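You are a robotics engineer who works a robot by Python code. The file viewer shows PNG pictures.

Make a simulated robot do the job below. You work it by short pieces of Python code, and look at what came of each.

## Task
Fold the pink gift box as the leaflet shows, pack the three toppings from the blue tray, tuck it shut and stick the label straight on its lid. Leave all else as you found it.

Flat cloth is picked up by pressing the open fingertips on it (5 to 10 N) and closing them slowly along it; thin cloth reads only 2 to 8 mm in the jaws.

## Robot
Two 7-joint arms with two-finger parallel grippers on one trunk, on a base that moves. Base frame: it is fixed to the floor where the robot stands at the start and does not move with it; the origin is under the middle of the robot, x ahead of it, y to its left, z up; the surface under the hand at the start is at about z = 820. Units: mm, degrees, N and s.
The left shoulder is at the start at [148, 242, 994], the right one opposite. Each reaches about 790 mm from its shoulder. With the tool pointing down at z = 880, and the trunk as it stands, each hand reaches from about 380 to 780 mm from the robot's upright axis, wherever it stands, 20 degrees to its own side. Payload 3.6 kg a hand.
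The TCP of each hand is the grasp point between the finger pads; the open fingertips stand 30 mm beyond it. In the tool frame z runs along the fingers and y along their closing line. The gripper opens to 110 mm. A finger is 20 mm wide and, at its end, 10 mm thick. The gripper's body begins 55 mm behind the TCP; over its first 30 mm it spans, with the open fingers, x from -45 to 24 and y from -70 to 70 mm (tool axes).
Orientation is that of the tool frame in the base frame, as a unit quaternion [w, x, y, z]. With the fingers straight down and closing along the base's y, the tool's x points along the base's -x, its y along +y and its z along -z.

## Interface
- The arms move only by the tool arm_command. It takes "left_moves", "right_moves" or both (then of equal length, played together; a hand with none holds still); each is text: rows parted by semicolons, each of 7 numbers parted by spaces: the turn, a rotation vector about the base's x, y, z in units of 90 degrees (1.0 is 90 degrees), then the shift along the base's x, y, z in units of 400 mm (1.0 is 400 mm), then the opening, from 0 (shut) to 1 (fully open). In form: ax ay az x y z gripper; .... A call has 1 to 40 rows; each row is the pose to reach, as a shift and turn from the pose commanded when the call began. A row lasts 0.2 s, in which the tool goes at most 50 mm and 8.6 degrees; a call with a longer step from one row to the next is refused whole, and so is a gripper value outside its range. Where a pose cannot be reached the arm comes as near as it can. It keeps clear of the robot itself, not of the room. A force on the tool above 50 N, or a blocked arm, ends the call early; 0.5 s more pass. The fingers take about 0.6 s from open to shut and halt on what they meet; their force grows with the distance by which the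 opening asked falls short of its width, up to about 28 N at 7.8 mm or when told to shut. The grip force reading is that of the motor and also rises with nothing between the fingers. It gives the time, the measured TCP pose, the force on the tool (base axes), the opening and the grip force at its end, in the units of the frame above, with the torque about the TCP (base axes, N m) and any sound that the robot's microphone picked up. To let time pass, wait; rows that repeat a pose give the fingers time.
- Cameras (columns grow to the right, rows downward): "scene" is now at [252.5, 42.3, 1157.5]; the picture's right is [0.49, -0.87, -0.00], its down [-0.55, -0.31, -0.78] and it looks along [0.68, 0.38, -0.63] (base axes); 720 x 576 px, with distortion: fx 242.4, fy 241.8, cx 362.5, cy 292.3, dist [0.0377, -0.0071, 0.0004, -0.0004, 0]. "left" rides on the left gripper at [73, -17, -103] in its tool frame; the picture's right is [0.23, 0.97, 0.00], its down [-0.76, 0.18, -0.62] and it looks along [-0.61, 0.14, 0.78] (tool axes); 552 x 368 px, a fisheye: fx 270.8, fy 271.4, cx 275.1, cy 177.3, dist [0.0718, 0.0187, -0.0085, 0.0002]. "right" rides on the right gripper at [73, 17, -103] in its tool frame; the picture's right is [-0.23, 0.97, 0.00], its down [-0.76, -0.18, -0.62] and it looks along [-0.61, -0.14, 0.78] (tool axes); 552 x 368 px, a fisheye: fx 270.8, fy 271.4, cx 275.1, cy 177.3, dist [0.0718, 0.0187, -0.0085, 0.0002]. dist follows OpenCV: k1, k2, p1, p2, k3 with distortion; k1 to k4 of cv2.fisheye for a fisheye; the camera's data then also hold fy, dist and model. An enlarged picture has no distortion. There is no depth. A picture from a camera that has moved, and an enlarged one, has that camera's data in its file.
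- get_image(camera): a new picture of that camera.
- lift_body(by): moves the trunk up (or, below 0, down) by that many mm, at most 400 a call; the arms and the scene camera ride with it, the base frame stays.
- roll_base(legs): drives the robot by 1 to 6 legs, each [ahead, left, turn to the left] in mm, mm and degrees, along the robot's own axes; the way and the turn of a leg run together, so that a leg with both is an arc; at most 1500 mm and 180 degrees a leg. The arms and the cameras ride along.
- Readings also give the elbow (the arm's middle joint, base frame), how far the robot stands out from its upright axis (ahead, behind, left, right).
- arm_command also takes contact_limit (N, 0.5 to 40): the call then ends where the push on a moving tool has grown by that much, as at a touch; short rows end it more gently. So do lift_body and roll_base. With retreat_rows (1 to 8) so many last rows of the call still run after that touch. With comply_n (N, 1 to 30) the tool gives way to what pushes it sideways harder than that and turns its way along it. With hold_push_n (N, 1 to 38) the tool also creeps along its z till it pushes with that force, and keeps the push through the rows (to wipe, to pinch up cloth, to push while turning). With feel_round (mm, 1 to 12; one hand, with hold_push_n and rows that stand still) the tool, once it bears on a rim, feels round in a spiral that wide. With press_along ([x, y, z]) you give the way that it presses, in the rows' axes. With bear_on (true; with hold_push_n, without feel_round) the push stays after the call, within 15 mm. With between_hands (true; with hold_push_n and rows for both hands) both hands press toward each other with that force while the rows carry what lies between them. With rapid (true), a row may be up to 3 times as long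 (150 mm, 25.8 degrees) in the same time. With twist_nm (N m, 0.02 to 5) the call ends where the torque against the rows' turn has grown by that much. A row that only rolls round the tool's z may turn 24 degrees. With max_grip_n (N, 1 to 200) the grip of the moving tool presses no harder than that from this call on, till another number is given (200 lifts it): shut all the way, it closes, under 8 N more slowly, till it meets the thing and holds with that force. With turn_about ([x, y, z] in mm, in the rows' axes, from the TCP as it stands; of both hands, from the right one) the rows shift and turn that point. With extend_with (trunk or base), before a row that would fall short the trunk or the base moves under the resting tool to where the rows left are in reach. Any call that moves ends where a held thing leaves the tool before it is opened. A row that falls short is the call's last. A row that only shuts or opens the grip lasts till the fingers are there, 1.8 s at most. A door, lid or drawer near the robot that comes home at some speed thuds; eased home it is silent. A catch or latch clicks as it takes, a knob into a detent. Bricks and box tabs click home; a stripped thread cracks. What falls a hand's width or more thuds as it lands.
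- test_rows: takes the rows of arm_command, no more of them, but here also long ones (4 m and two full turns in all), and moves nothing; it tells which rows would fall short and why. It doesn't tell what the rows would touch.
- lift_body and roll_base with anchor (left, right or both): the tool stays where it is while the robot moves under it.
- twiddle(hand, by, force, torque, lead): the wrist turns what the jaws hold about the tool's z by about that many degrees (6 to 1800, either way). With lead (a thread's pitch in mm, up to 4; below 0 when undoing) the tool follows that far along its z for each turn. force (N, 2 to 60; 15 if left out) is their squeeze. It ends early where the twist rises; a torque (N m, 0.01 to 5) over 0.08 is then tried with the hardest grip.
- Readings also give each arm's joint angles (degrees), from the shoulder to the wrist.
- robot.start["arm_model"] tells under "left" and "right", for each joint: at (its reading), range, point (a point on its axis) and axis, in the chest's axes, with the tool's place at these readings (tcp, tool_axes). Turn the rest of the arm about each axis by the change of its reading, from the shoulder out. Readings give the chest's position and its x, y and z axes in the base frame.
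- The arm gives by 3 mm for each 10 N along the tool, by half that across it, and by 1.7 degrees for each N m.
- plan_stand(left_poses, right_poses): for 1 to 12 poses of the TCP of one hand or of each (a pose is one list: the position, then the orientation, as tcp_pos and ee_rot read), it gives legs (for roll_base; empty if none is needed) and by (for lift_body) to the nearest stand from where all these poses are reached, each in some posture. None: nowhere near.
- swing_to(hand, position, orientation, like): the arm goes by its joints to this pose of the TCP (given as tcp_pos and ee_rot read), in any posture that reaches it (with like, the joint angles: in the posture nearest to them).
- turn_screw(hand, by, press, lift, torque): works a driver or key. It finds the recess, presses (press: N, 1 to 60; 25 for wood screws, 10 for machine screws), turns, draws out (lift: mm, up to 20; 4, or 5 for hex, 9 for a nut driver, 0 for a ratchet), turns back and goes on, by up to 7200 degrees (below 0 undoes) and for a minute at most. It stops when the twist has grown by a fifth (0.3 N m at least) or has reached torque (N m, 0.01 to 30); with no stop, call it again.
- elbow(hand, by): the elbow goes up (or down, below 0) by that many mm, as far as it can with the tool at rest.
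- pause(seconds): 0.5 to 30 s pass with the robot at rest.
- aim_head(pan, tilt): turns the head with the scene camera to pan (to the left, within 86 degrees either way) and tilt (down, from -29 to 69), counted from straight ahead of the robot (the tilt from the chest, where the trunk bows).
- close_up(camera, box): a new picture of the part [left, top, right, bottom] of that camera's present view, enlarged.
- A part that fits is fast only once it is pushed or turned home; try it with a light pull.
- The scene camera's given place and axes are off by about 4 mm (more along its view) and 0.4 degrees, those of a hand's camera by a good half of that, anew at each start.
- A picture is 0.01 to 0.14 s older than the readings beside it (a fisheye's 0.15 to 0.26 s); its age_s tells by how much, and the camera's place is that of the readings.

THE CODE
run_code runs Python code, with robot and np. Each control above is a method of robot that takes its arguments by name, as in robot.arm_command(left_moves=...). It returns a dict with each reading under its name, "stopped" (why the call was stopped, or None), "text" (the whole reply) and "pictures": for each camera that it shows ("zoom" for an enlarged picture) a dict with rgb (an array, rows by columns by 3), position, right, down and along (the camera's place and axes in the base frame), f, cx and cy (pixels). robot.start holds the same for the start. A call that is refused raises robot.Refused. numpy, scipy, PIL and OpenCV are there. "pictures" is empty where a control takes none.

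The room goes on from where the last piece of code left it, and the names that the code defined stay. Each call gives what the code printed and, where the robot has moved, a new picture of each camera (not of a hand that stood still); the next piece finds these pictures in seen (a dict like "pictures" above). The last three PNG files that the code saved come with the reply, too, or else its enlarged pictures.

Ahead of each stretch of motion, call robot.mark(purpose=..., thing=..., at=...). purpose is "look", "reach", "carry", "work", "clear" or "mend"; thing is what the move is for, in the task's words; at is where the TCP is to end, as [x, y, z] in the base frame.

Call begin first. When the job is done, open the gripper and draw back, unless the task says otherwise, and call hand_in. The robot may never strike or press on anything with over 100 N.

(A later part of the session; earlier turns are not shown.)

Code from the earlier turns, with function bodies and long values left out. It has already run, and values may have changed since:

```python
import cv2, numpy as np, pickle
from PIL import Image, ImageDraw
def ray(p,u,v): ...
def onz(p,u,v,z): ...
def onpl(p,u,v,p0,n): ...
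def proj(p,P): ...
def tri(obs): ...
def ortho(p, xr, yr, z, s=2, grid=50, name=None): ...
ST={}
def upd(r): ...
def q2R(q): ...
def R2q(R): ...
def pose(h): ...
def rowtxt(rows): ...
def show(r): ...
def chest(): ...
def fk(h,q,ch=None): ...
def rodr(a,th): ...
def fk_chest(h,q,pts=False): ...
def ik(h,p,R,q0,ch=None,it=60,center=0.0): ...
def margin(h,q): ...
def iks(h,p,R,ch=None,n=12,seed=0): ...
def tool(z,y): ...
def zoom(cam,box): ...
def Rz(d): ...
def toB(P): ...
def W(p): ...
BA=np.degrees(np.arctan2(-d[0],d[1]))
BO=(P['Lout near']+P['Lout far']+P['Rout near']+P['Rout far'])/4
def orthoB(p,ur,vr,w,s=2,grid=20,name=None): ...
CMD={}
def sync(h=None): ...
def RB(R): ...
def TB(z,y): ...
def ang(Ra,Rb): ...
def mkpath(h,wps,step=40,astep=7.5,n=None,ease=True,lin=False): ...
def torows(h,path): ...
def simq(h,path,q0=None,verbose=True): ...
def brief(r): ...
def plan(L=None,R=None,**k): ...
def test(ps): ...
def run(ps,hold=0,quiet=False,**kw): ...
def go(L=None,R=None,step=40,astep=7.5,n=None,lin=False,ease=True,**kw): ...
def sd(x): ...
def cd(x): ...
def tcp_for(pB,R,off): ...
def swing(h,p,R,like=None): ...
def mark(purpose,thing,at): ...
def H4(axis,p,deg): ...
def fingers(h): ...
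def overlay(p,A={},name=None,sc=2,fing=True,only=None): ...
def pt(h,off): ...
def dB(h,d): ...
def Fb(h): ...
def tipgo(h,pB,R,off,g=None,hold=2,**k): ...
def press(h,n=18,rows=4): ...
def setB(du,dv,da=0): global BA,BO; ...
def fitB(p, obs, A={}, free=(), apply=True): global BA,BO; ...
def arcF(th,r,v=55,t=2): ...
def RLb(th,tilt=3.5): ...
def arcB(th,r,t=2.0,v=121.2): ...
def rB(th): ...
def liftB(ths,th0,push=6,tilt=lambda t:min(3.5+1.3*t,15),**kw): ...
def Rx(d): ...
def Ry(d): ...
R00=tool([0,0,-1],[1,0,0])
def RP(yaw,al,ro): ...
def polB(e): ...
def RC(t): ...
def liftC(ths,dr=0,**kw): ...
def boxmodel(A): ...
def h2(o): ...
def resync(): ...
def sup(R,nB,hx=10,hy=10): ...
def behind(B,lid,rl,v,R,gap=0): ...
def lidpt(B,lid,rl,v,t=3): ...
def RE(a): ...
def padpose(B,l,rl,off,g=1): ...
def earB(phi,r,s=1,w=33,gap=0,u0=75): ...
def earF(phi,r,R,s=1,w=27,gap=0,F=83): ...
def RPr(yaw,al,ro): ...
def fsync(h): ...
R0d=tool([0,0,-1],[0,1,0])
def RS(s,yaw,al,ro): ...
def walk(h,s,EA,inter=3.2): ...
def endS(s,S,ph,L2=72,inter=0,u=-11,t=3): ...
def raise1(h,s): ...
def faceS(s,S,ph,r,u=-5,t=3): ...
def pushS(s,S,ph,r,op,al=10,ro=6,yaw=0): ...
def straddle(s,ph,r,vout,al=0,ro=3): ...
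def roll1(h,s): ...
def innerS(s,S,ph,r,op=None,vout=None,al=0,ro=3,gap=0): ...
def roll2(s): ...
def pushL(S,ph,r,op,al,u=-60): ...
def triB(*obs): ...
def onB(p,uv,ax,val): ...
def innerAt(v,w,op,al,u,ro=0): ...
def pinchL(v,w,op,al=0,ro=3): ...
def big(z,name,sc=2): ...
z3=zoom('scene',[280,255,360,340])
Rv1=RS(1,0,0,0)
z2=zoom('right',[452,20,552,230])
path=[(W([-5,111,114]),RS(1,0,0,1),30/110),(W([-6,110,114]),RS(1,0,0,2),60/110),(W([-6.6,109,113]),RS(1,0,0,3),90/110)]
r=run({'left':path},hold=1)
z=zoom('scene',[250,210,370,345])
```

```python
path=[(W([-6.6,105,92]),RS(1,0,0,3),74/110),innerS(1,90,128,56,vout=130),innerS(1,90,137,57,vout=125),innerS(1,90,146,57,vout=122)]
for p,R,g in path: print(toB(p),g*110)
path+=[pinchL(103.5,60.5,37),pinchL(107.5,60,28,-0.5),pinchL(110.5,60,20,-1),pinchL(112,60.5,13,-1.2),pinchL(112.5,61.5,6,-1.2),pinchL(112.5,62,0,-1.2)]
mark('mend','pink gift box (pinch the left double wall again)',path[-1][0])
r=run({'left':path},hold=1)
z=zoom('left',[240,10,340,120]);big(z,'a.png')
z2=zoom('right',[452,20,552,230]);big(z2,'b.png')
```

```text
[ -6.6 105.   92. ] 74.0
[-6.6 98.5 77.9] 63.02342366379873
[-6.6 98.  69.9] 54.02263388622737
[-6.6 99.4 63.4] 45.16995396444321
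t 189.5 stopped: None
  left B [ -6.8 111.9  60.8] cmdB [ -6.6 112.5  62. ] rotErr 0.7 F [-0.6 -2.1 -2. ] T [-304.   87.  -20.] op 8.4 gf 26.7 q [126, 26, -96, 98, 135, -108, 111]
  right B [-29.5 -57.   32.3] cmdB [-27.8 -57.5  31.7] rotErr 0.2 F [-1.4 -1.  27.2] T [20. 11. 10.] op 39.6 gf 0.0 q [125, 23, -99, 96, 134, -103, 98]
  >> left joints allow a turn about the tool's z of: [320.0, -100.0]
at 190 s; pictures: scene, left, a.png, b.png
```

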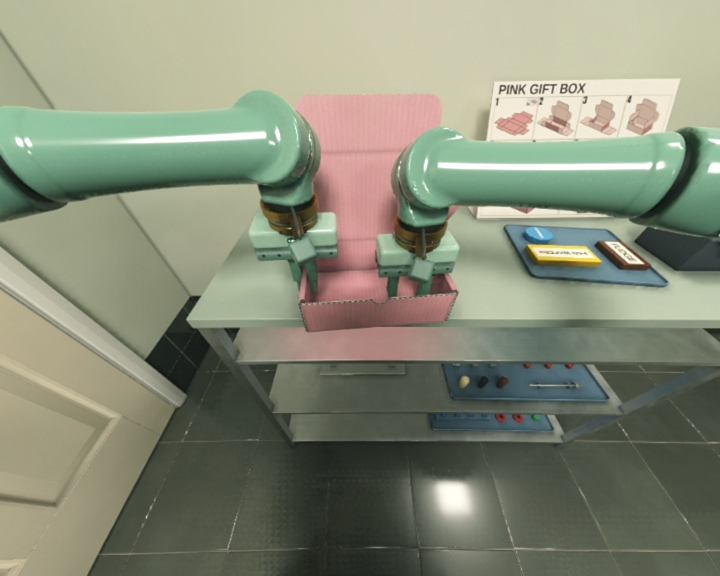

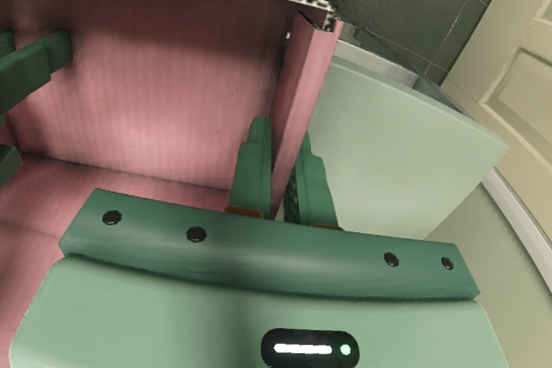

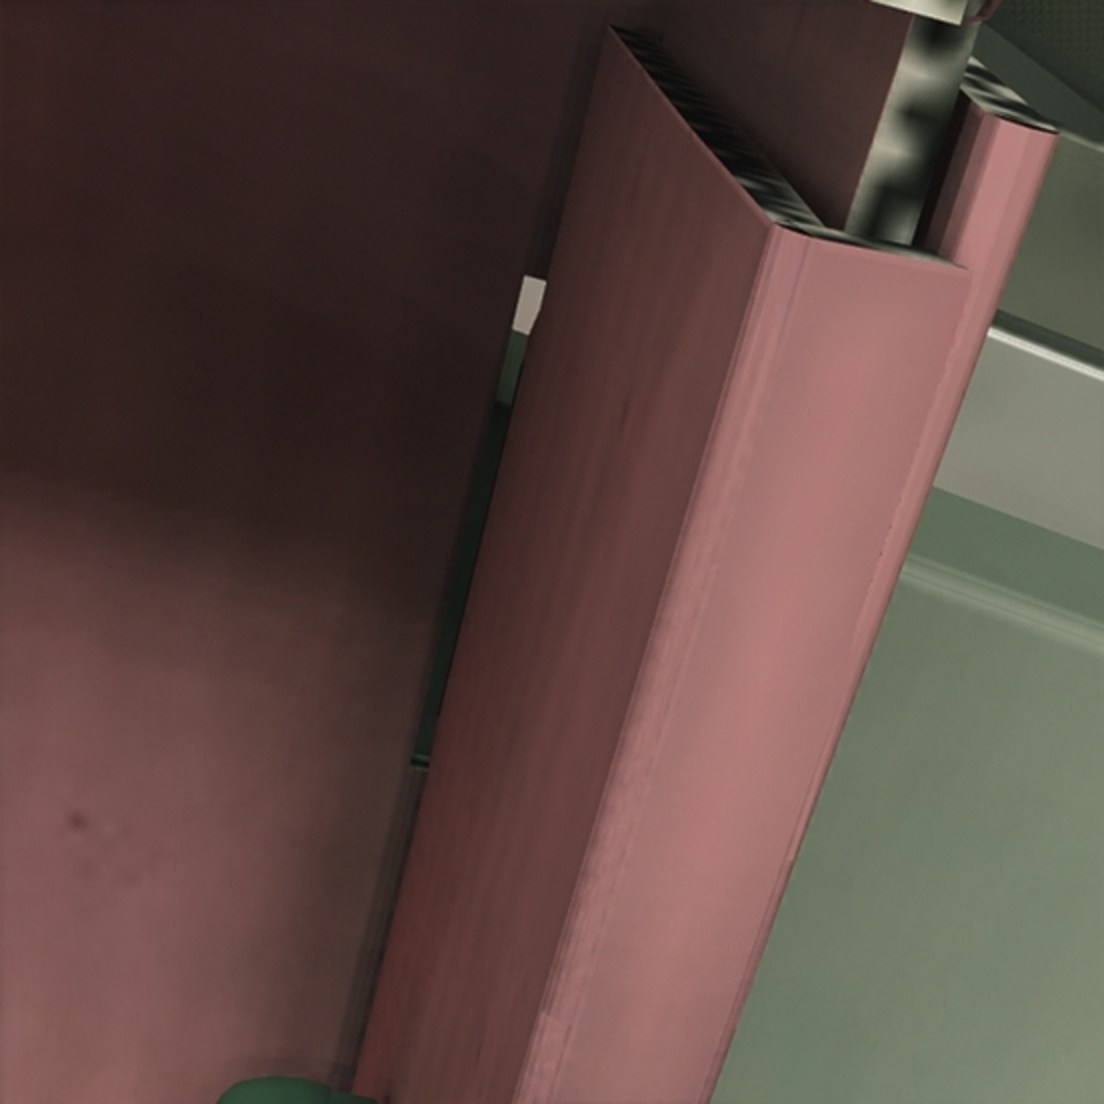

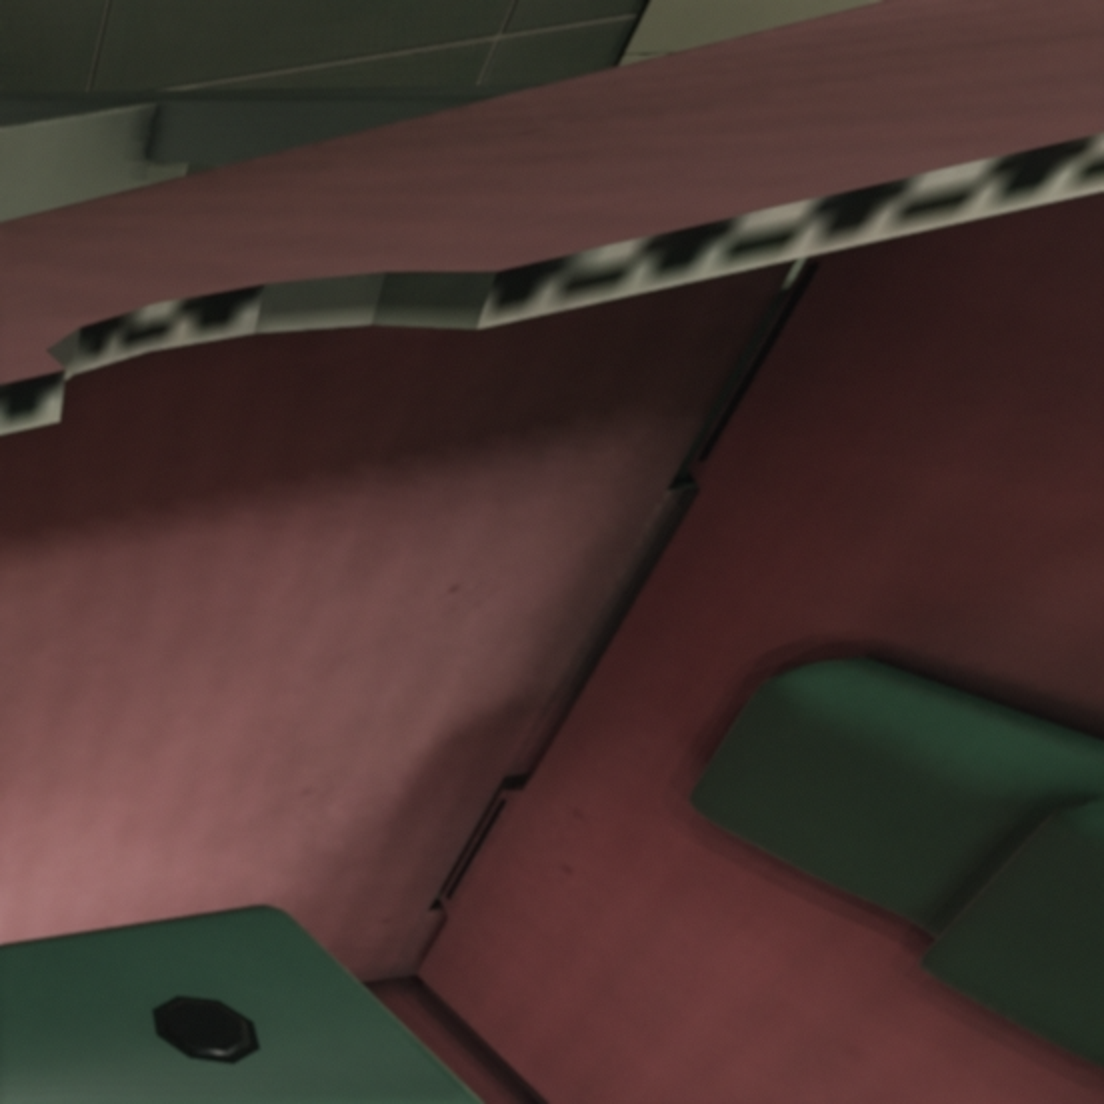

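```python
mark('work','pink gift box (draw the left tabs into their slots)',W([-6.6,112,45]))
r=go(L=[pinchL(112.3,44,0,-1.0)],step=4,ease=False,max_grip_n=11,contact_limit=36)
z=zoom('left',[240,0,340,110]);big(z,'a.png')
z2=zoom('right',[452,20,552,230]);big(z2,'b.png')
```

```text
t 191.0 stopped: None
  left B [ -6.7 112.   50.8] cmdB [ -6.6 112.3  44. ] rotErr 0.4 F [-0.5  1.4 16.4] T [-59. -13. -10.] op 9.7 gf 12.5 q [125, 26, -96, 98, 133, -107, 110]
  right B [-29.6 -57.   32.3] cmdB [-27.8 -57.5  31.7] rotErr 0.1 F [ 1.  -0.5 25.6] T [20.  1. 50.] op 39.6 gf 0.1 q [124, 23, -99, 96, 134, -103, 98]
  >> left joints allow a turn about the tool's z of: [320.0, -100.0]
  >> heard: click, click
at 191 s; pictures: scene, left, a.png, b.png
```

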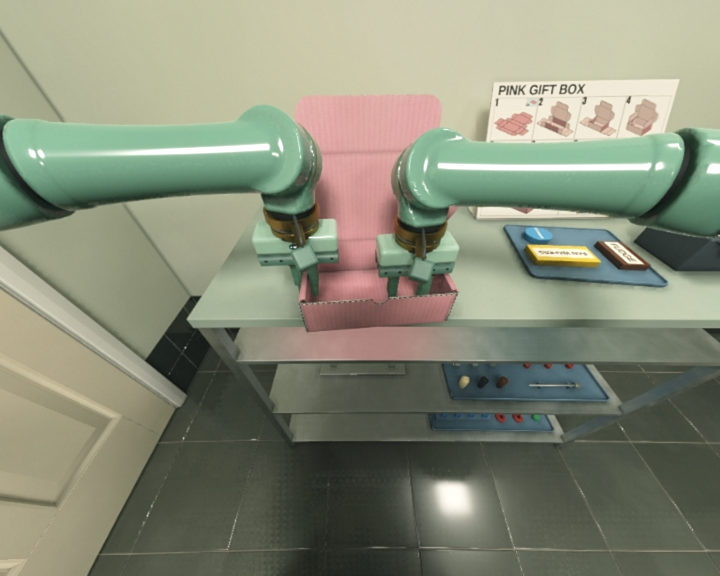

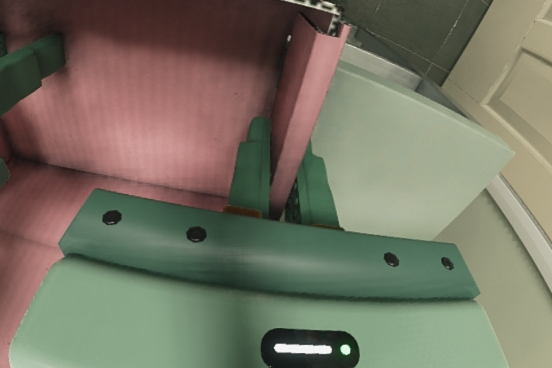

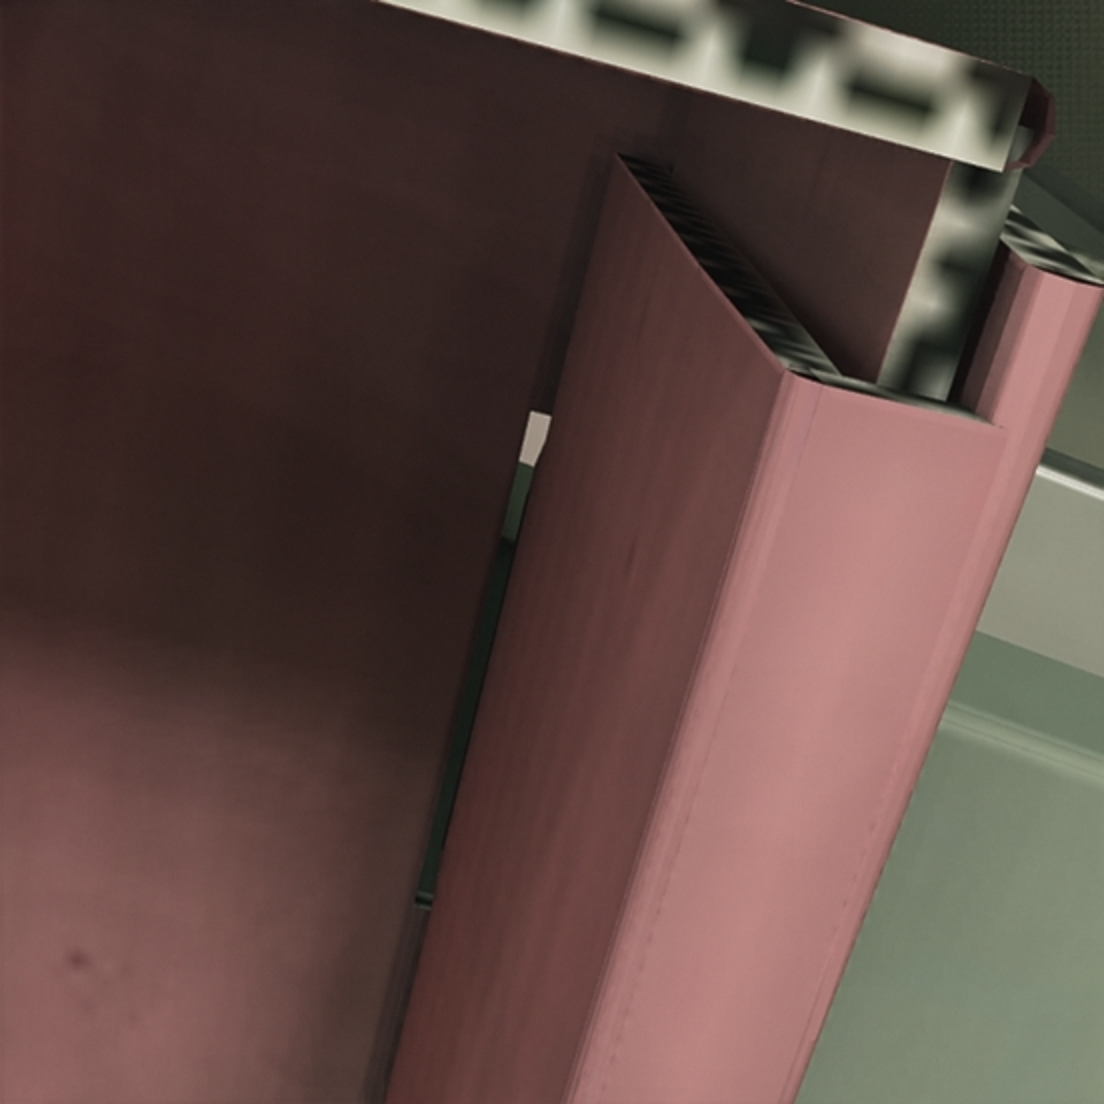

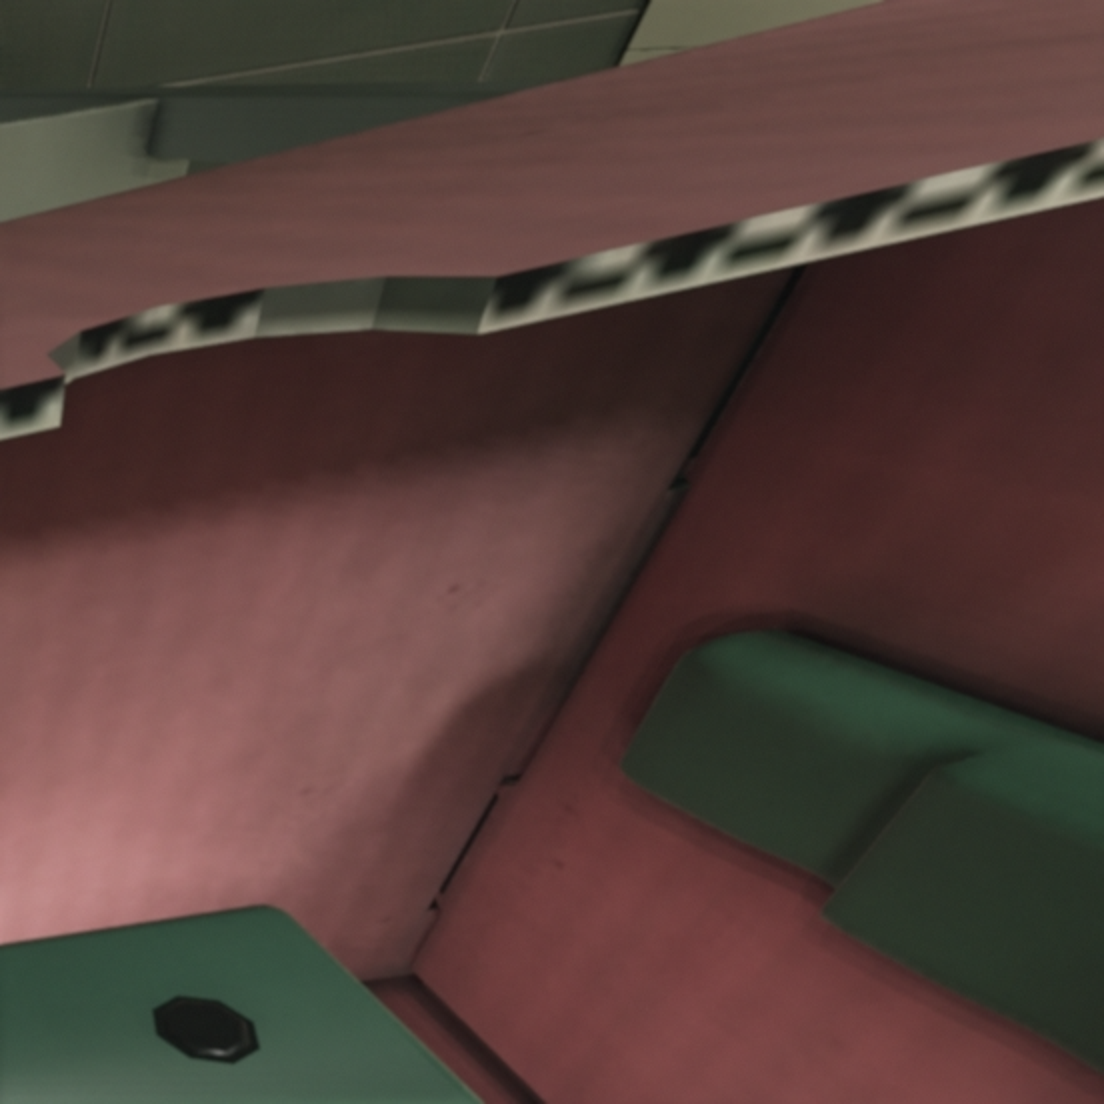

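```python
print(R00, robot.start['chest position'],robot.start['chest axes'])
c0,C0=chest();rb=np.array(ST['robot x, y, heading']);
cR=Rz(-rb[2])@(c0-np.array([rb[0],rb[1],0]));CR=Rz(-rb[2])@C0;print(cR,CR)
def chB(D,dv=0,dz=0): return (np.array([-D,dv,-820.+dz])+cR,CR)   # chest in a box frame square to the robot
HU,HW=75.0,72.0
def lidM(beta):  # columns: l (along lid), d (inward normal), v
    return np.array([-sd(beta),0,cd(beta)]),np.array([-cd(beta),0,-sd(beta)])
def wingpose(s,om,beta,lean=30,l=100,d=38):
    el,ed=lidM(beta);ev=np.array([0,s,0.]);ew=ev*cd(om)+ed*sd(om)
    tip=np.array([HU,s*106,HW])+l*el+d*ew
    z=-(el*cd(lean)+ew*sd(lean));x=ew*cd(lean)-el*sd(lean);y=np.cross(z,x)
    return tip-30*z,np.c_[x,y,z]
def tuckpose(s,tau,beta=0,v=50,r=30,lean=0):
    el,ed=lidM(beta);et=el*cd(tau)+ed*sd(tau);ev=np.array([0,s,0.])
    tip=np.array([HU,s*v,HW])+144.7*el+r*et
    z=-(et*cd(lean)+ev*sd(lean));x=ev*cd(lean)-et*sd(lean);y=np.cross(z,x)
    return tip-30*z,np.c_[x,y,z]
def chk(h,poses,ch,q0=None):
    q=np.array(ST[h+'_joint angles'] if q0 is None else q0,float)
    q,_,_,_=ik(h,*poses[0],q,ch,it=80,center=0.2);mm=99;we=0;qs=[]
    for p,R in poses:
        q,ep,er,P=ik(h,p,R,q,ch,it=40,center=0.1);mm=min(mm,margin(h,q));we=max(we,ep+er);qs.append(q.round().astype(int).tolist())
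    return round(we,1),round(mm),qs[0],qs[-1],P[3].round()
for dz in(0,100):
  for D in(560,600,640,680):
    ch=chB(D,0,dz)
    print(dz,D,'wing',chk('left',[wingpose(1,o,0) for o in range(0,96,19)]+[wingpose(1,92,b) for b in range(10,51,10)],ch))
    for ln in (0,45,80): print('    tuck',ln,chk('left',[tuckpose(1,t,lean=ln,v=75) for t in range(0,106,15)],ch))
```

```text
[[-0.  1.  0.]
 [ 1.  0.  0.]
 [ 0.  0. -1.]] [129.5, -0.9, 1001.2] [[0.9332, -0.0001, -0.3593], [0.0, 1.0, -0.0001], [0.3593, 0.0001, 0.9332]]
[ 128.3   -0.8 1002.3] [[ 0.9  0.   0.4]
 [-0.   1.  -0. ]
 [-0.4 -0.   0.9]]
0 560 wing (np.float64(29.2), 0, [118, 33, -64, 71, 152, -123, -1], [112, 29, -99, 144, 86, -164, 172], array([-125.,  365.,  177.]))
    tuck 0 (np.float64(39.9), 0, [141, 0, -86, 33, 164, -159, 18], [107, 28, -91, 132, 27, -130, 43], array([-125.,  361.,  154.]))
    tuck 45 (np.float64(0.0), 14, [115, 22, -46, 65, 149, -123, 6], [60, 39, -29, 130, 47, -37, -66], array([-233.,  424.,   -4.]))
    tuck 80 (np.float64(0.0), 26, [87, 17, -13, 78, 138, -108, -4], [65, 13, -2, 101, 123, -93, -111], array([-178.,  307.,  -21.]))
0 600 wing (np.float64(0.0), 3, [118, 25, -60, 54, 149, -130, -5], [87, 31, -75, 141, 48, -141, 132], array([-191.,  374.,   66.]))
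    tuck 0 (np.float64(621.8), 0, [120, -5, 20, 21, 164, -164, 172], [170, -23, 147, 144, 164, 93, -84], array([-282.,  133.,  415.]))
    tuck 45 (np.float64(0.0), 20, [117, 14, -40, 46, 144, -131, 0], [62, 34, -28, 121, 55, -36, -78], array([-257.,  402.,   -8.]))
    tuck 80 (np.float64(0.0), 28, [93, 12, -10, 63, 136, -114, -9], [70, 9, 0, 90, 123, -97, -115], array([-199.,  290.,   -2.]))
0 640 wing (np.float64(0.0), 10, [120, 10, -41, 25, 132, -142, -13], [88, 32, -74, 134, 40, -127, 122], array([-232.,  381.,   74.]))
    tuck 0 (np.float64(1304.9), 0, [136, -9, -18, 8, 71, -138, -21], [170, 147, 139, 2, 113, -84, -172], array([-613.,  395.,  -69.]))
    tuck 45 (np.float64(15.8), 13, [123, -6, 33, 23, 76, -151, -9], [64, 27, -25, 111, 66, -37, -93], array([-280.,  370.,  -14.]))
    tuck 80 (np.float64(0.0), 29, [101, 6, -2, 42, 129, -122, -16], [76, 6, 2, 77, 122, -102, -120], array([-221.,  273.,   24.]))
0 680 wing (np.float64(48.7), 16, [118, 2, 12, 20, 72, -142, -25], [88, 32, -73, 126, 35, -115, 115], array([-271.,  381.,   77.]))
    tuck 0 (np.float64(1386.9), 0, [138, -7, -26, 4, 66, -128, -30], [170, 147, 121, 2, 102, -68, -172], array([-661.,  390.,  -69.]))
    tuck 45 (np.float64(59.1), 16, [122, -1, 23, 19, 71, -136, -21], [67, 21, -23, 100, 74, -39, -106], array([-302.,  344.,  -10.]))
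    tuck 80 (np.float64(20.8), 15, [114, -2, 51, 19, 75, -129, -30], [84, 2, 7, 62, 119, -106, -127], array([-242.,  256.,   60.]))
100 560 wing (np.float64(0.0), 1, [104, 37, -62, 81, 139, -112, -8], [56, 30, -74, 141, 7, -123, 112], array([-242.,  374.,   49.]))
    tuck 0 (np.float64(0.0), 11, [131, 11, -88, 60, 153, -133, 10], [89, 29, -95, 127, 3, -123, 41], array([-146.,  363.,  167.]))
    tuck 45 (np.float64(0.0), 14, [101, 28, -47, 78, 139, -112, -3], [46, 40, -33, 126, 35, -19, -75], array([-286.,  428.,   59.]))
    tuck 80 (np.float64(0.0), 28, [74, 19, -14, 82, 136, -104, -15], [53, 9, 1, 100, 124, -96, -124], array([-225.,  291.,   30.]))
100 600 wing (np.float64(0.0), 8, [104, 29, -58, 66, 137, -118, -12], [62, 31, -73, 135, 9, -116, 112], array([-263.,  379.,   69.]))
    tuck 0 (np.float64(0.0), 17, [128, 2, -80, 39, 147, -141, 3], [88, 29, -91, 119, -2, -111, 36], array([-187.,  363.,  164.]))
    tuck 45 (np.float64(0.0), 23, [103, 21, -43, 63, 137, -118, -7], [51, 37, -34, 117, 48, -17, -89], array([-301.,  415.,   64.]))
    tuck 80 (np.float64(0.0), 29, [80, 14, -11, 68, 134, -111, -19], [59, 6, 2, 88, 123, -100, -127], array([-238.,  276.,   50.]))
100 640 wing (np.float64(0.0), 15, [105, 19, -50, 46, 131, -125, -19], [66, 32, -72, 128, 10, -109, 111], array([-288.,  380.,   84.]))
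    tuck 0 (np.float64(32.7), 11, [121, -12, -13, 19, 75, -149, -11], [87, 27, -86, 111, -6, -100, 32], array([-227.,  358.,  160.]))
    tuck 45 (np.float64(0.0), 33, [107, 11, -34, 41, 129, -126, -14], [57, 35, -37, 107, 63, -14, -105], array([-316.,  405.,   76.]))
    tuck 80 (np.float64(0.0), 26, [88, 8, -5, 49, 130, -118, -25], [66, 3, 5, 75, 122, -104, -131], array([-251.,  262.,   77.]))
100 680 wing (np.float64(1349.8), 0, [118, 2, 4, 2, 66, -119, -46], [170, 147, 134, 2, 100, -94, -172], array([-655.,  393.,   31.]))
    tuck 0 (np.float64(80.2), 14, [120, -7, -20, 21, 71, -140, -18], [84, 25, -80, 103, -12, -89, 27], array([-267.,  346.,  148.]))
    tuck 45 (np.float64(1282.0), 0, [121, 0, 17, 2, 67, -118, -41], [170, 147, 140, 2, 110, -84, -172], array([-653.,  395.,   31.]))
    tuck 80 (np.float64(397.6), 0, [111, 5, 50, 2, 68, -116, -51], [94, -9, -106, 2, -82, 164, -144], array([-245.,  165.,  179.]))
at 191 s; pictures: none, as the robot has not moved
```

```python
TO=np.array([531.6,646.5,820.]);TA=-8.15
def toT(P): return (np.array(P)-TO)@Rz(TA)
def WT(p): return np.array(p,float)@Rz(TA).T+TO
def orthoF(p,Wf,ur,vr,w,s=2,grid=50,name=None):
    us=np.arange(ur[1],ur[0],-1/s); vs=np.arange(vr[1],vr[0],-1/s)
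    U,V=np.meshgrid(us,vs,indexing='ij')
    uv=proj(p,Wf(np.stack([U.ravel(),V.ravel(),np.full(U.size,w)],1))).reshape(U.shape+(2,)).astype(np.float32)
    I=Image.fromarray(cv2.remap(np.ascontiguousarray(p['rgb']),uv[...,0],uv[...,1],cv2.INTER_CUBIC));D=ImageDraw.Draw(I)
    for x in range(int(np.ceil(ur[0]/grid)*grid),int(ur[1])+1,grid):
        r=(ur[1]-x)*s; D.text((0,r-5),str(x),fill=(0,0,255))
        for y in range(int(np.ceil(vr[0]/grid)*grid),int(vr[1])+1,grid):
            c=(vr[1]-y)*s; D.line([c-2,r,c+2,r],fill=(0,0,255));D.line([c,r-2,c,r+2],fill=(0,0,255))
    for y in range(int(np.ceil(vr[0]/grid)*grid),int(vr[1])+1,grid): D.text(((vr[1]-y)*s-8,0),str(y),fill=(0,0,255))
    if name: I.save(name)
    return I
Ps=robot.get_image(camera='scene')['pictures']['scene']
orthoF(Ps,WT,(-50,560),(-1150,50),0,s=1.2,name='a.png')
print('robot',toT([rb[0],rb[1],820]),'box',toT(BO))
for uv in((493,80),(680,79),(475,218)):
    print(uv,[toT(onpl(Ps,*uv,WT([a,0,0]),Rz(TA)[:,0])).round() for a in(330,380,430)])
```

```text
robot [-522.1 -291.8    0. ] box [  58.5 -309.1    0. ]
(493, 80) [array([ 330., -532.,  285.]), array([ 380., -552.,  281.]), array([ 430., -572.,  277.])]
(680, 79) [array([ 330., -867.,  281.]), array([ 380., -915.,  277.]), array([ 430., -964.,  273.])]
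(475, 218) [array([ 330., -591.,   15.]), array([ 380., -616.,  -12.]), array([ 430., -641.,  -38.])]
at 191 s; pictures: a.png
```

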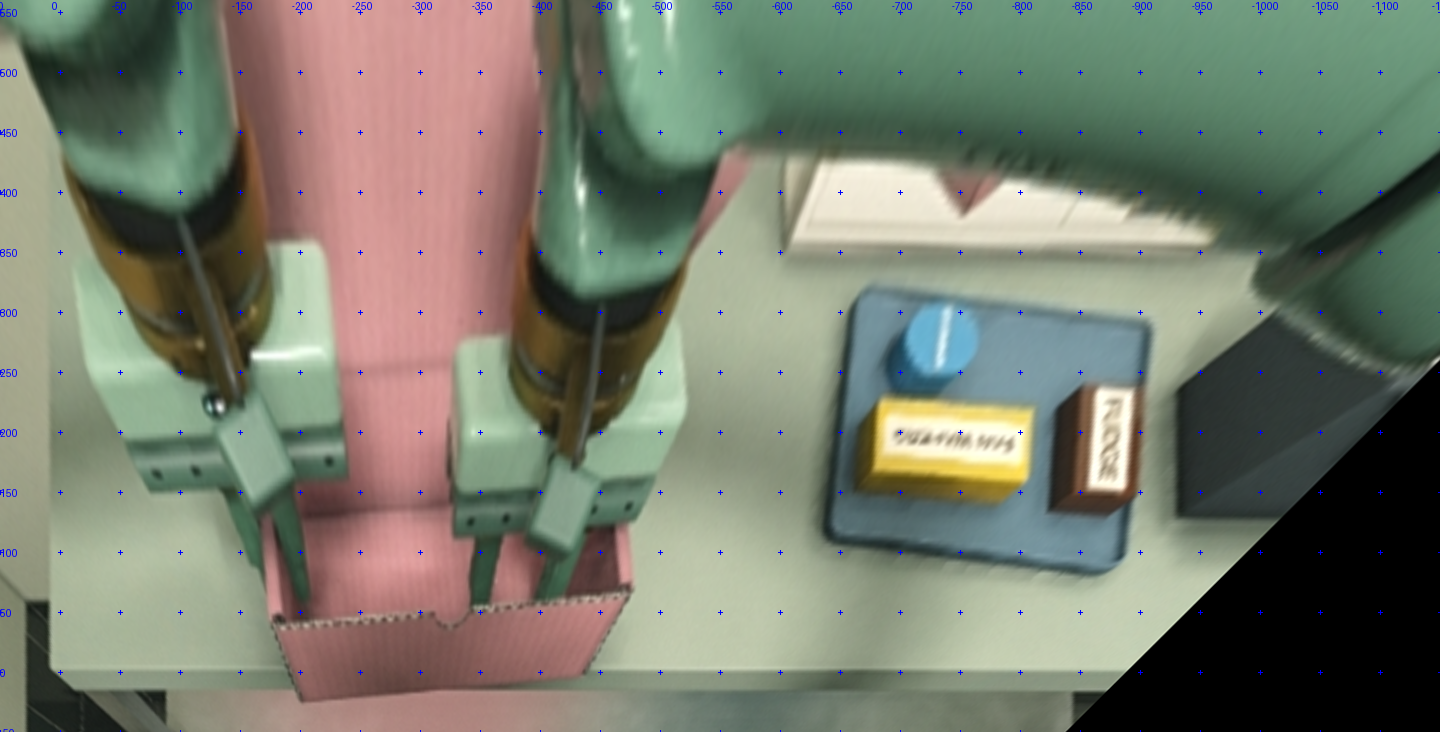

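```python
p,R,g=CMD['right'];CMD['right']=(pose('right')[0]-[0,0,11],R,g)
RT=lambda yaw,lean:Rz(TA+yaw)@Ry(-lean)@R0d
newO=WT([58.5+49.5,-309.1+17,0]);dA=TA-BA
pl=W([-6.7,112,51.2]);Rl=RS(1,0,-0.3,3)
def movedL(k):
    Rk=Rz(dA*k);return (BO+(newO-BO)*k+Rk@(pl-BO),Rk@Rl,0)
pathR=mkpath('right',[(W([-29.5,-57,75]),None,40/110),(W([-35,-70,135]),None,45/110),(WT([55,-520,165]),RT(-1,5),0.6),(WT([98,-700,150]),RT(-3,8),0.68)],step=40)
N=len(pathR);print(N)
ks=np.clip((np.arange(N)-3)/(N-4),0,1);ks=3*ks**2-2*ks**3
pathL=[movedL(k) for k in ks]
print([toB(p[0]).round().tolist() for p in pathR[:5]])
ps={'left':pathL,'right':pathR};test(ps)
```

```text
13
[[-30.0, -57.0, 46.0], [-30.0, -57.0, 76.0], [-33.0, -62.0, 113.0], [-35.0, -73.0, 138.0], [-33.0, -102.0, 151.0]]
left sim: err 0.0 minmargin 31 jump 3 [ 119.   24.  -90.   83.  131. -113.   96.] elbow [-104.  371.  217.]
right sim: err 0.0 minmargin 13 jump 6 [ 130.   56.  -89.   78.  139. -127.   70.] elbow [-293. -442.  242.]
13 rows: every row is in reach
at 191 s; pictures: scene
```

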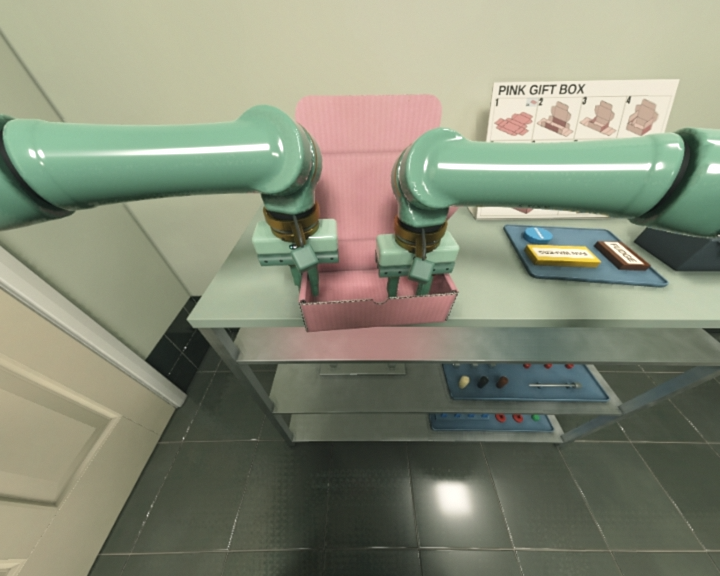

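```python
pl=W([-6.7,112,50.8]);pathL=[movedL(k) for k in ks]
mark('carry','pink gift box (slide it fully onto the table)',pathL[-1][0])
r=run({'left':pathL,'right':pathR},hold=1)
fsync('right');print(toT(pose('right')[0]))
```

```text
t 194.8 stopped: None
  left B [ 56.7 123.1  50.7] cmdB [ 55.2 124.2  50.8] rotErr 0.4 F [-0.6 -0.7  2.9] T [ -89. -244.  -60.] op 9.5 gf 11.4 q [122, 24, -94, 84, 132, -110, 94]
  right B [   4.  -393.3  149.2] cmdB [   1.3 -392.9  150. ] rotErr 0.6 F [0.3 0.7 0.6] T [ -1.  20. -10.] op 74.8 gf 0.2 q [135, 56, -97, 77, 140, -123, 67]
  >> left joints allow a turn about the tool's z of: [300.0, -110.0]
  >> right joints allow a turn about the tool's z of: [120.0, -270.0]
[ 100.8 -700.2  149.2]
at 195 s; pictures: scene, right, left
```

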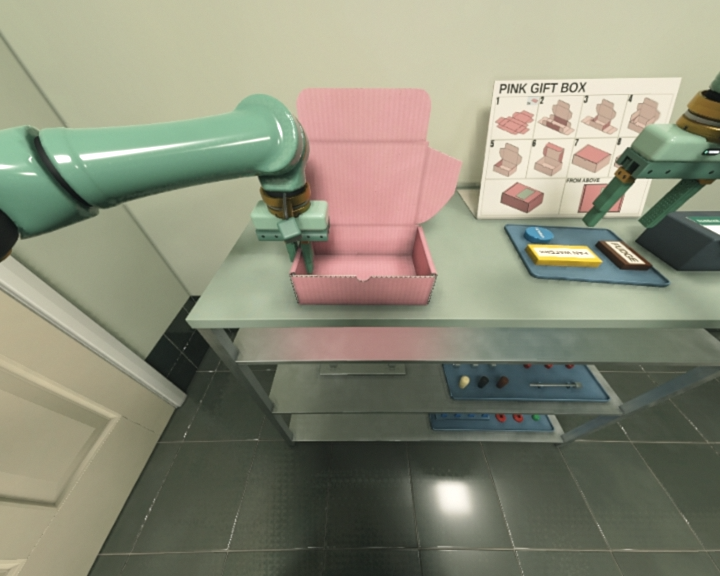

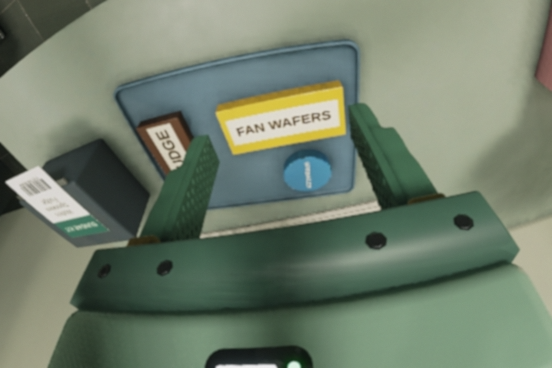

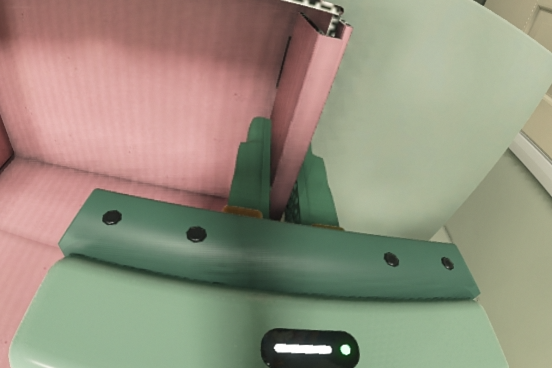

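```python
BO=newO.copy();BA=TA
RA_t=zoom('right',[110,20,370,230]);RA_d=zoom('right',[0,120,160,260]);SA_d=zoom('scene',[600,170,720,290]);SA_t=zoom('scene',[490,190,690,310]);SA_b=zoom('scene',[270,80,480,320])
big(RA_d,'a.png');big(SA_d,'b.png',1);big(RA_t,'c.png')
```

```text
at 195 s; pictures: a.png, b.png, c.png
```

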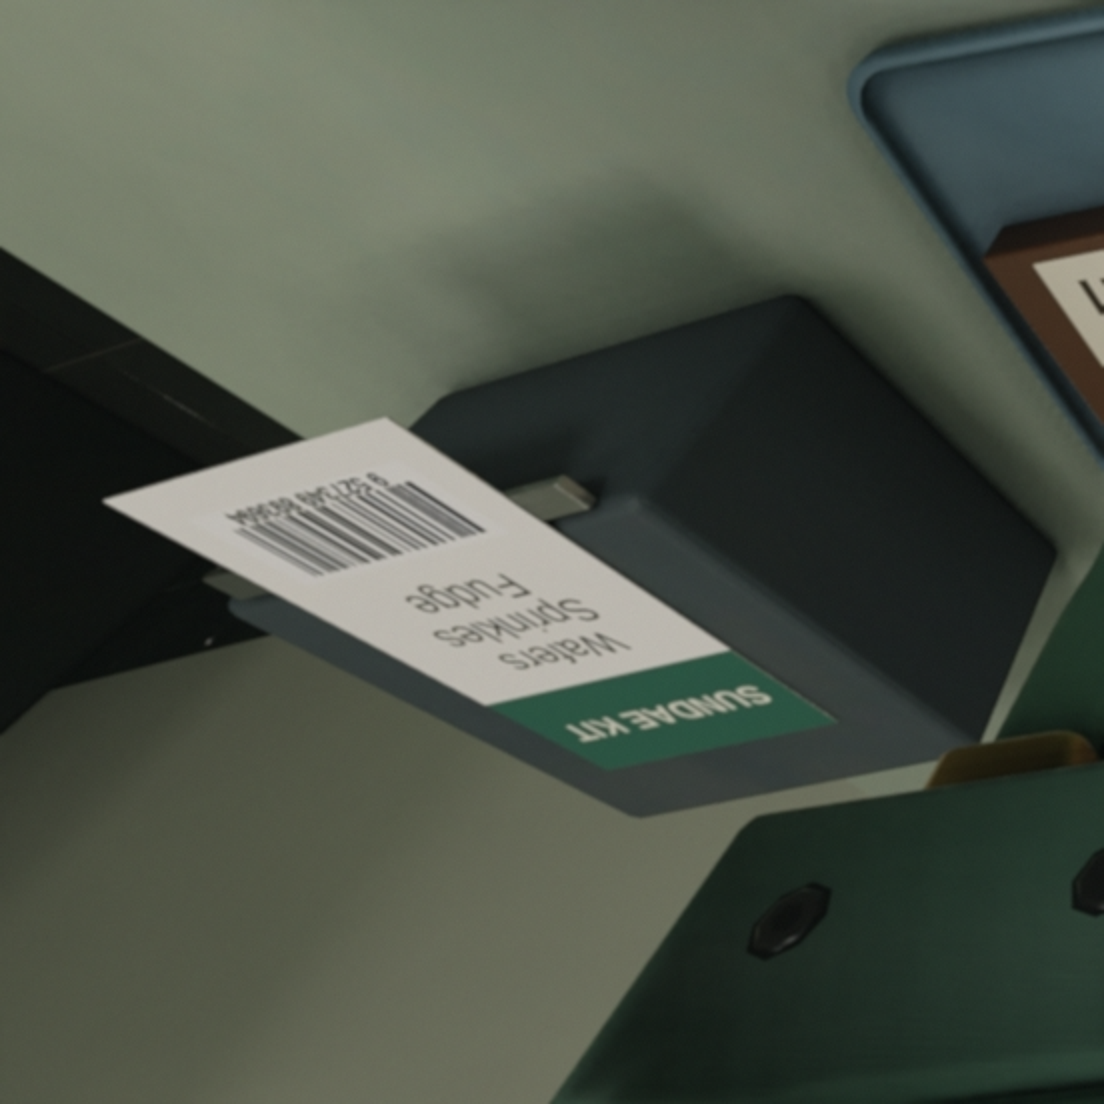

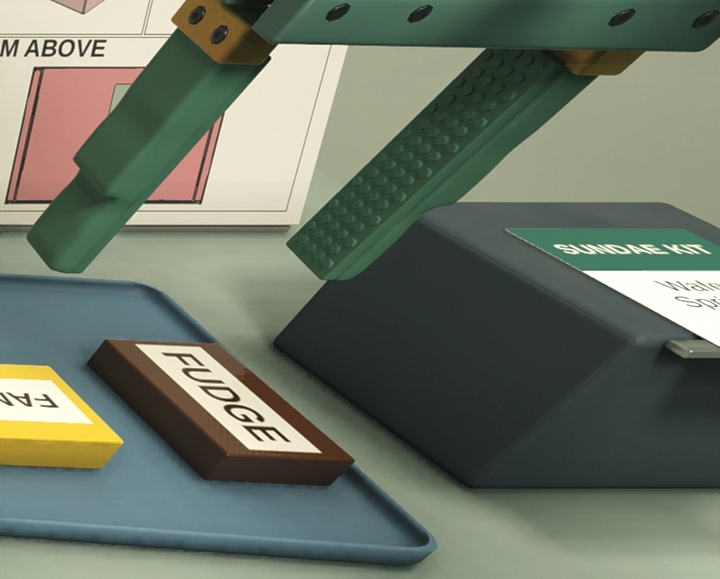

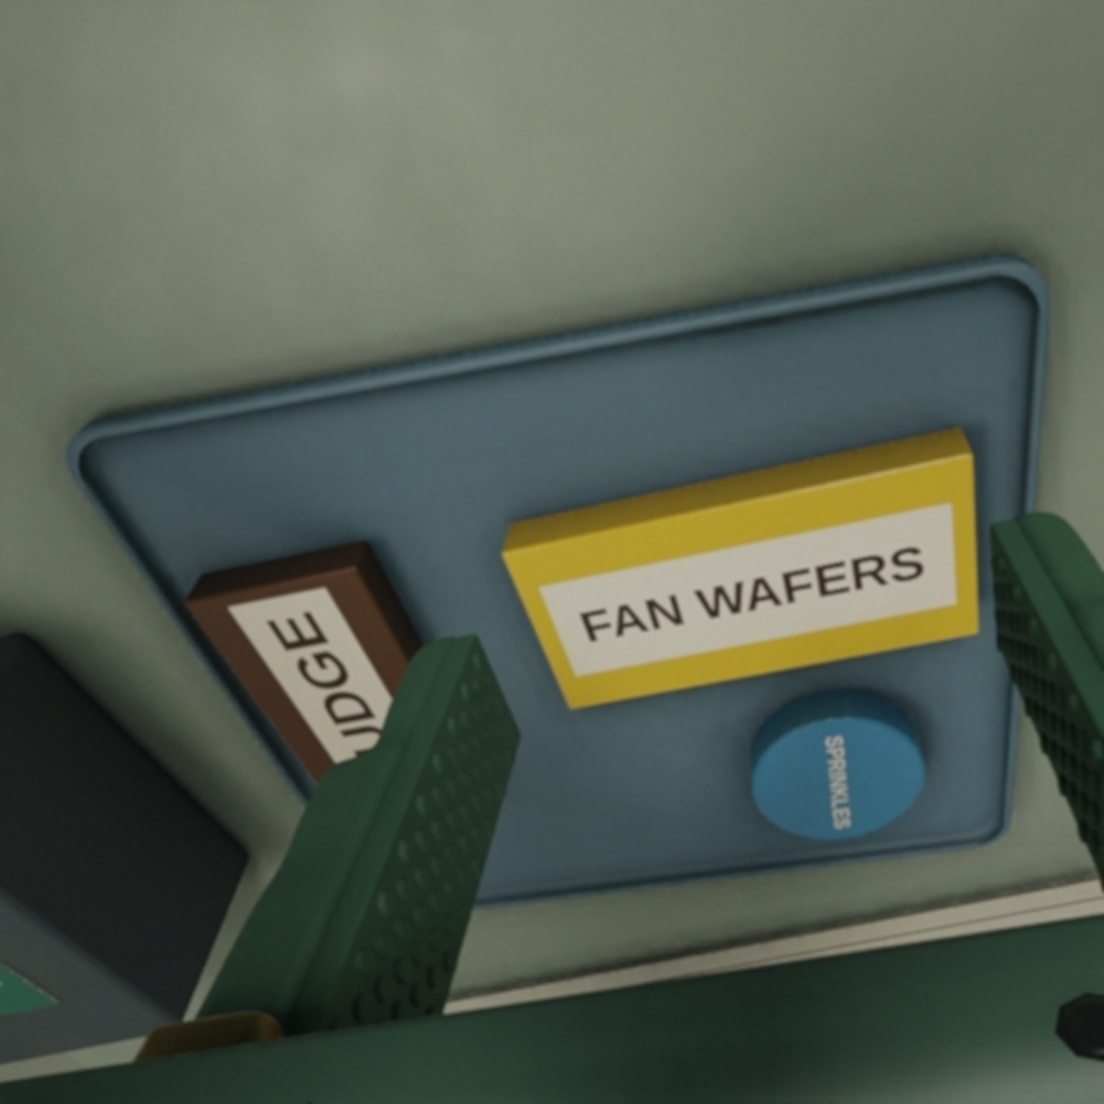

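```python
def triT(*obs):
    X,e=tri([(p,uv[0],uv[1]) for p,uv in obs]);return toT(X).round(1),np.round(e,1).tolist()
print('disp top front-left',triT((RA_d,(637/2,503/2)),(SA_d,(637,340))))
print('disp bottom back-left',triT((RA_d,(1056/2,551/2)),(SA_d,(274,344))))
print('label back-left',triT((RA_d,(835/2,720/2)),(SA_d,(504,228))))
print('header left',triT((RA_d,(729/2,652/2)),(SA_d,(578,270))))
print('fudge top FL',triT((RA_t,(355/2,567/2)),(SA_d,(227,458))),'FR',triT((RA_t,(188/2,601/2)),(SA_d,(354,462))))
print('fudge bot FL',triT((RA_t,(367/2,541/2)),(SA_d,(207,481))))
print('wafers top FR',triT((RA_t,(503/2,551/2)),(SA_d,(124,444))),'BR',triT((RA_t,(569/2,709/2)),(SA_d,(50,366))))
```

```text
disp top front-left (array([ 127. , -925.1,   72.9]), [2.8, 2.8])
disp bottom back-left (array([ 223.5, -911.9,    9.6]), [3.2, 3.2])
label back-left (array([ 198.8, -933.1,   81.7]), [2.7, 2.7])
header left (array([ 173. , -944. ,   76.4]), [2.5, 2.5])
fudge top FL (array([ 122.1, -804.1,   22.2]), [3.2, 3.2]) FR (array([ 118.6, -852.2,   22.3]), [3.3, 3.3])
fudge bot FL (array([ 121.3, -803.3,   11. ]), [3.5, 3.5])
wafers top FR (array([ 127. , -763.7,   25.9]), [3.0, 3.0]) BR (array([ 179.2, -766.6,   28.1]), [2.7, 2.7])
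at 195 s; pictures: none, as the robot has not moved
```

```python
rb0=np.array(ST['robot x, y, heading']);pl0,Rl0=pose('left');Rl0=Rl0.as_matrix()
mark('carry','pink gift box (slide it next to the tray)',pl0+Rz(TA)@[72,-148,0])
r=upd(robot.roll_base(legs=[[72,-148,0]]))
rb1=np.array(ST['robot x, y, heading']);print(rb0,rb1,toT([rb1[0],rb1[1],820]))
def rebase(rb0,rb1):
    Rk=Rz(rb1[2]-rb0[2]);o0=np.r_[rb0[:2],0];o1=np.r_[rb1[:2],0]
    for h in CMD: p,R,g=CMD[h];CMD[h]=(o1+Rk@(p-o0),Rk@R,g)
    return Rk,o0,o1
Rk,o0,o1=rebase(rb0,rb1);BO=o1+Rk@(BO-o0);BA+=rb1[2]-rb0[2]
brief(r);print(toT(BO),BA)
```

```text
[-26.6 431.7  -8.1] [ 22.1 275.2  -8.3] [-451.7 -439.8    0. ]
t 196.7 stopped: None
  left B [ -3.5 111.6  50.6] cmdB [ -6.7 112.   50.8] rotErr 0.5 F [-0.1  0.5  4.1] T [ -22. -266.  -40.] op 9.5 gf 10.9 q [122, 24, -94, 84, 132, -110, 94]
  right B [  -4.8 -408.3  147.8] cmdB [  -7.2 -408.1  149.2] rotErr 0.3 F [-0.  -0.6 -1. ] T [10.  1.  0.] op 74.8 gf 0.0 q [135, 56, -97, 77, 140, -123, 67]
[ 178.4 -442.3    0. ] -8.350000000000001
at 197 s; pictures: scene, right, left
```

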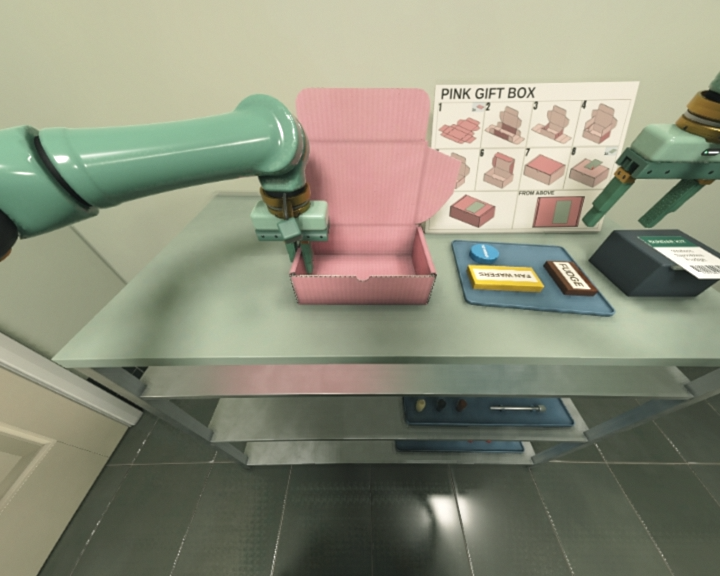

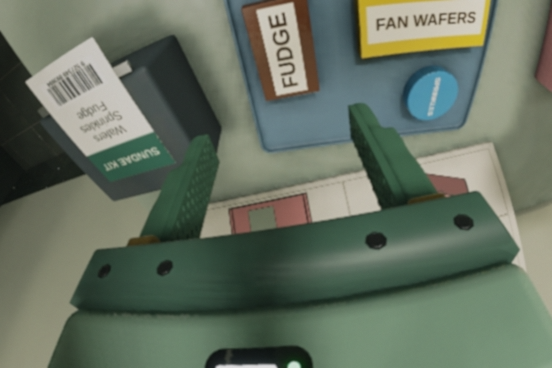

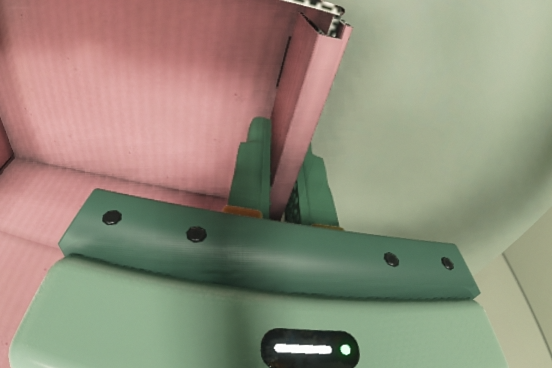

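```python
RB_t=zoom('right',[230,0,500,170]);RB_d=zoom('right',[15,20,235,210]);SB_d=zoom('scene',[580,190,720,330]);SB_t=zoom('scene',[445,215,625,330])
big(RB_t,'a.png');big(RB_d,'b.png');big(SB_t,'c.png')
PRB=pose('right');OPB=ST['right_opening']
```

```text
at 197 s; pictures: a.png, b.png, c.png
```

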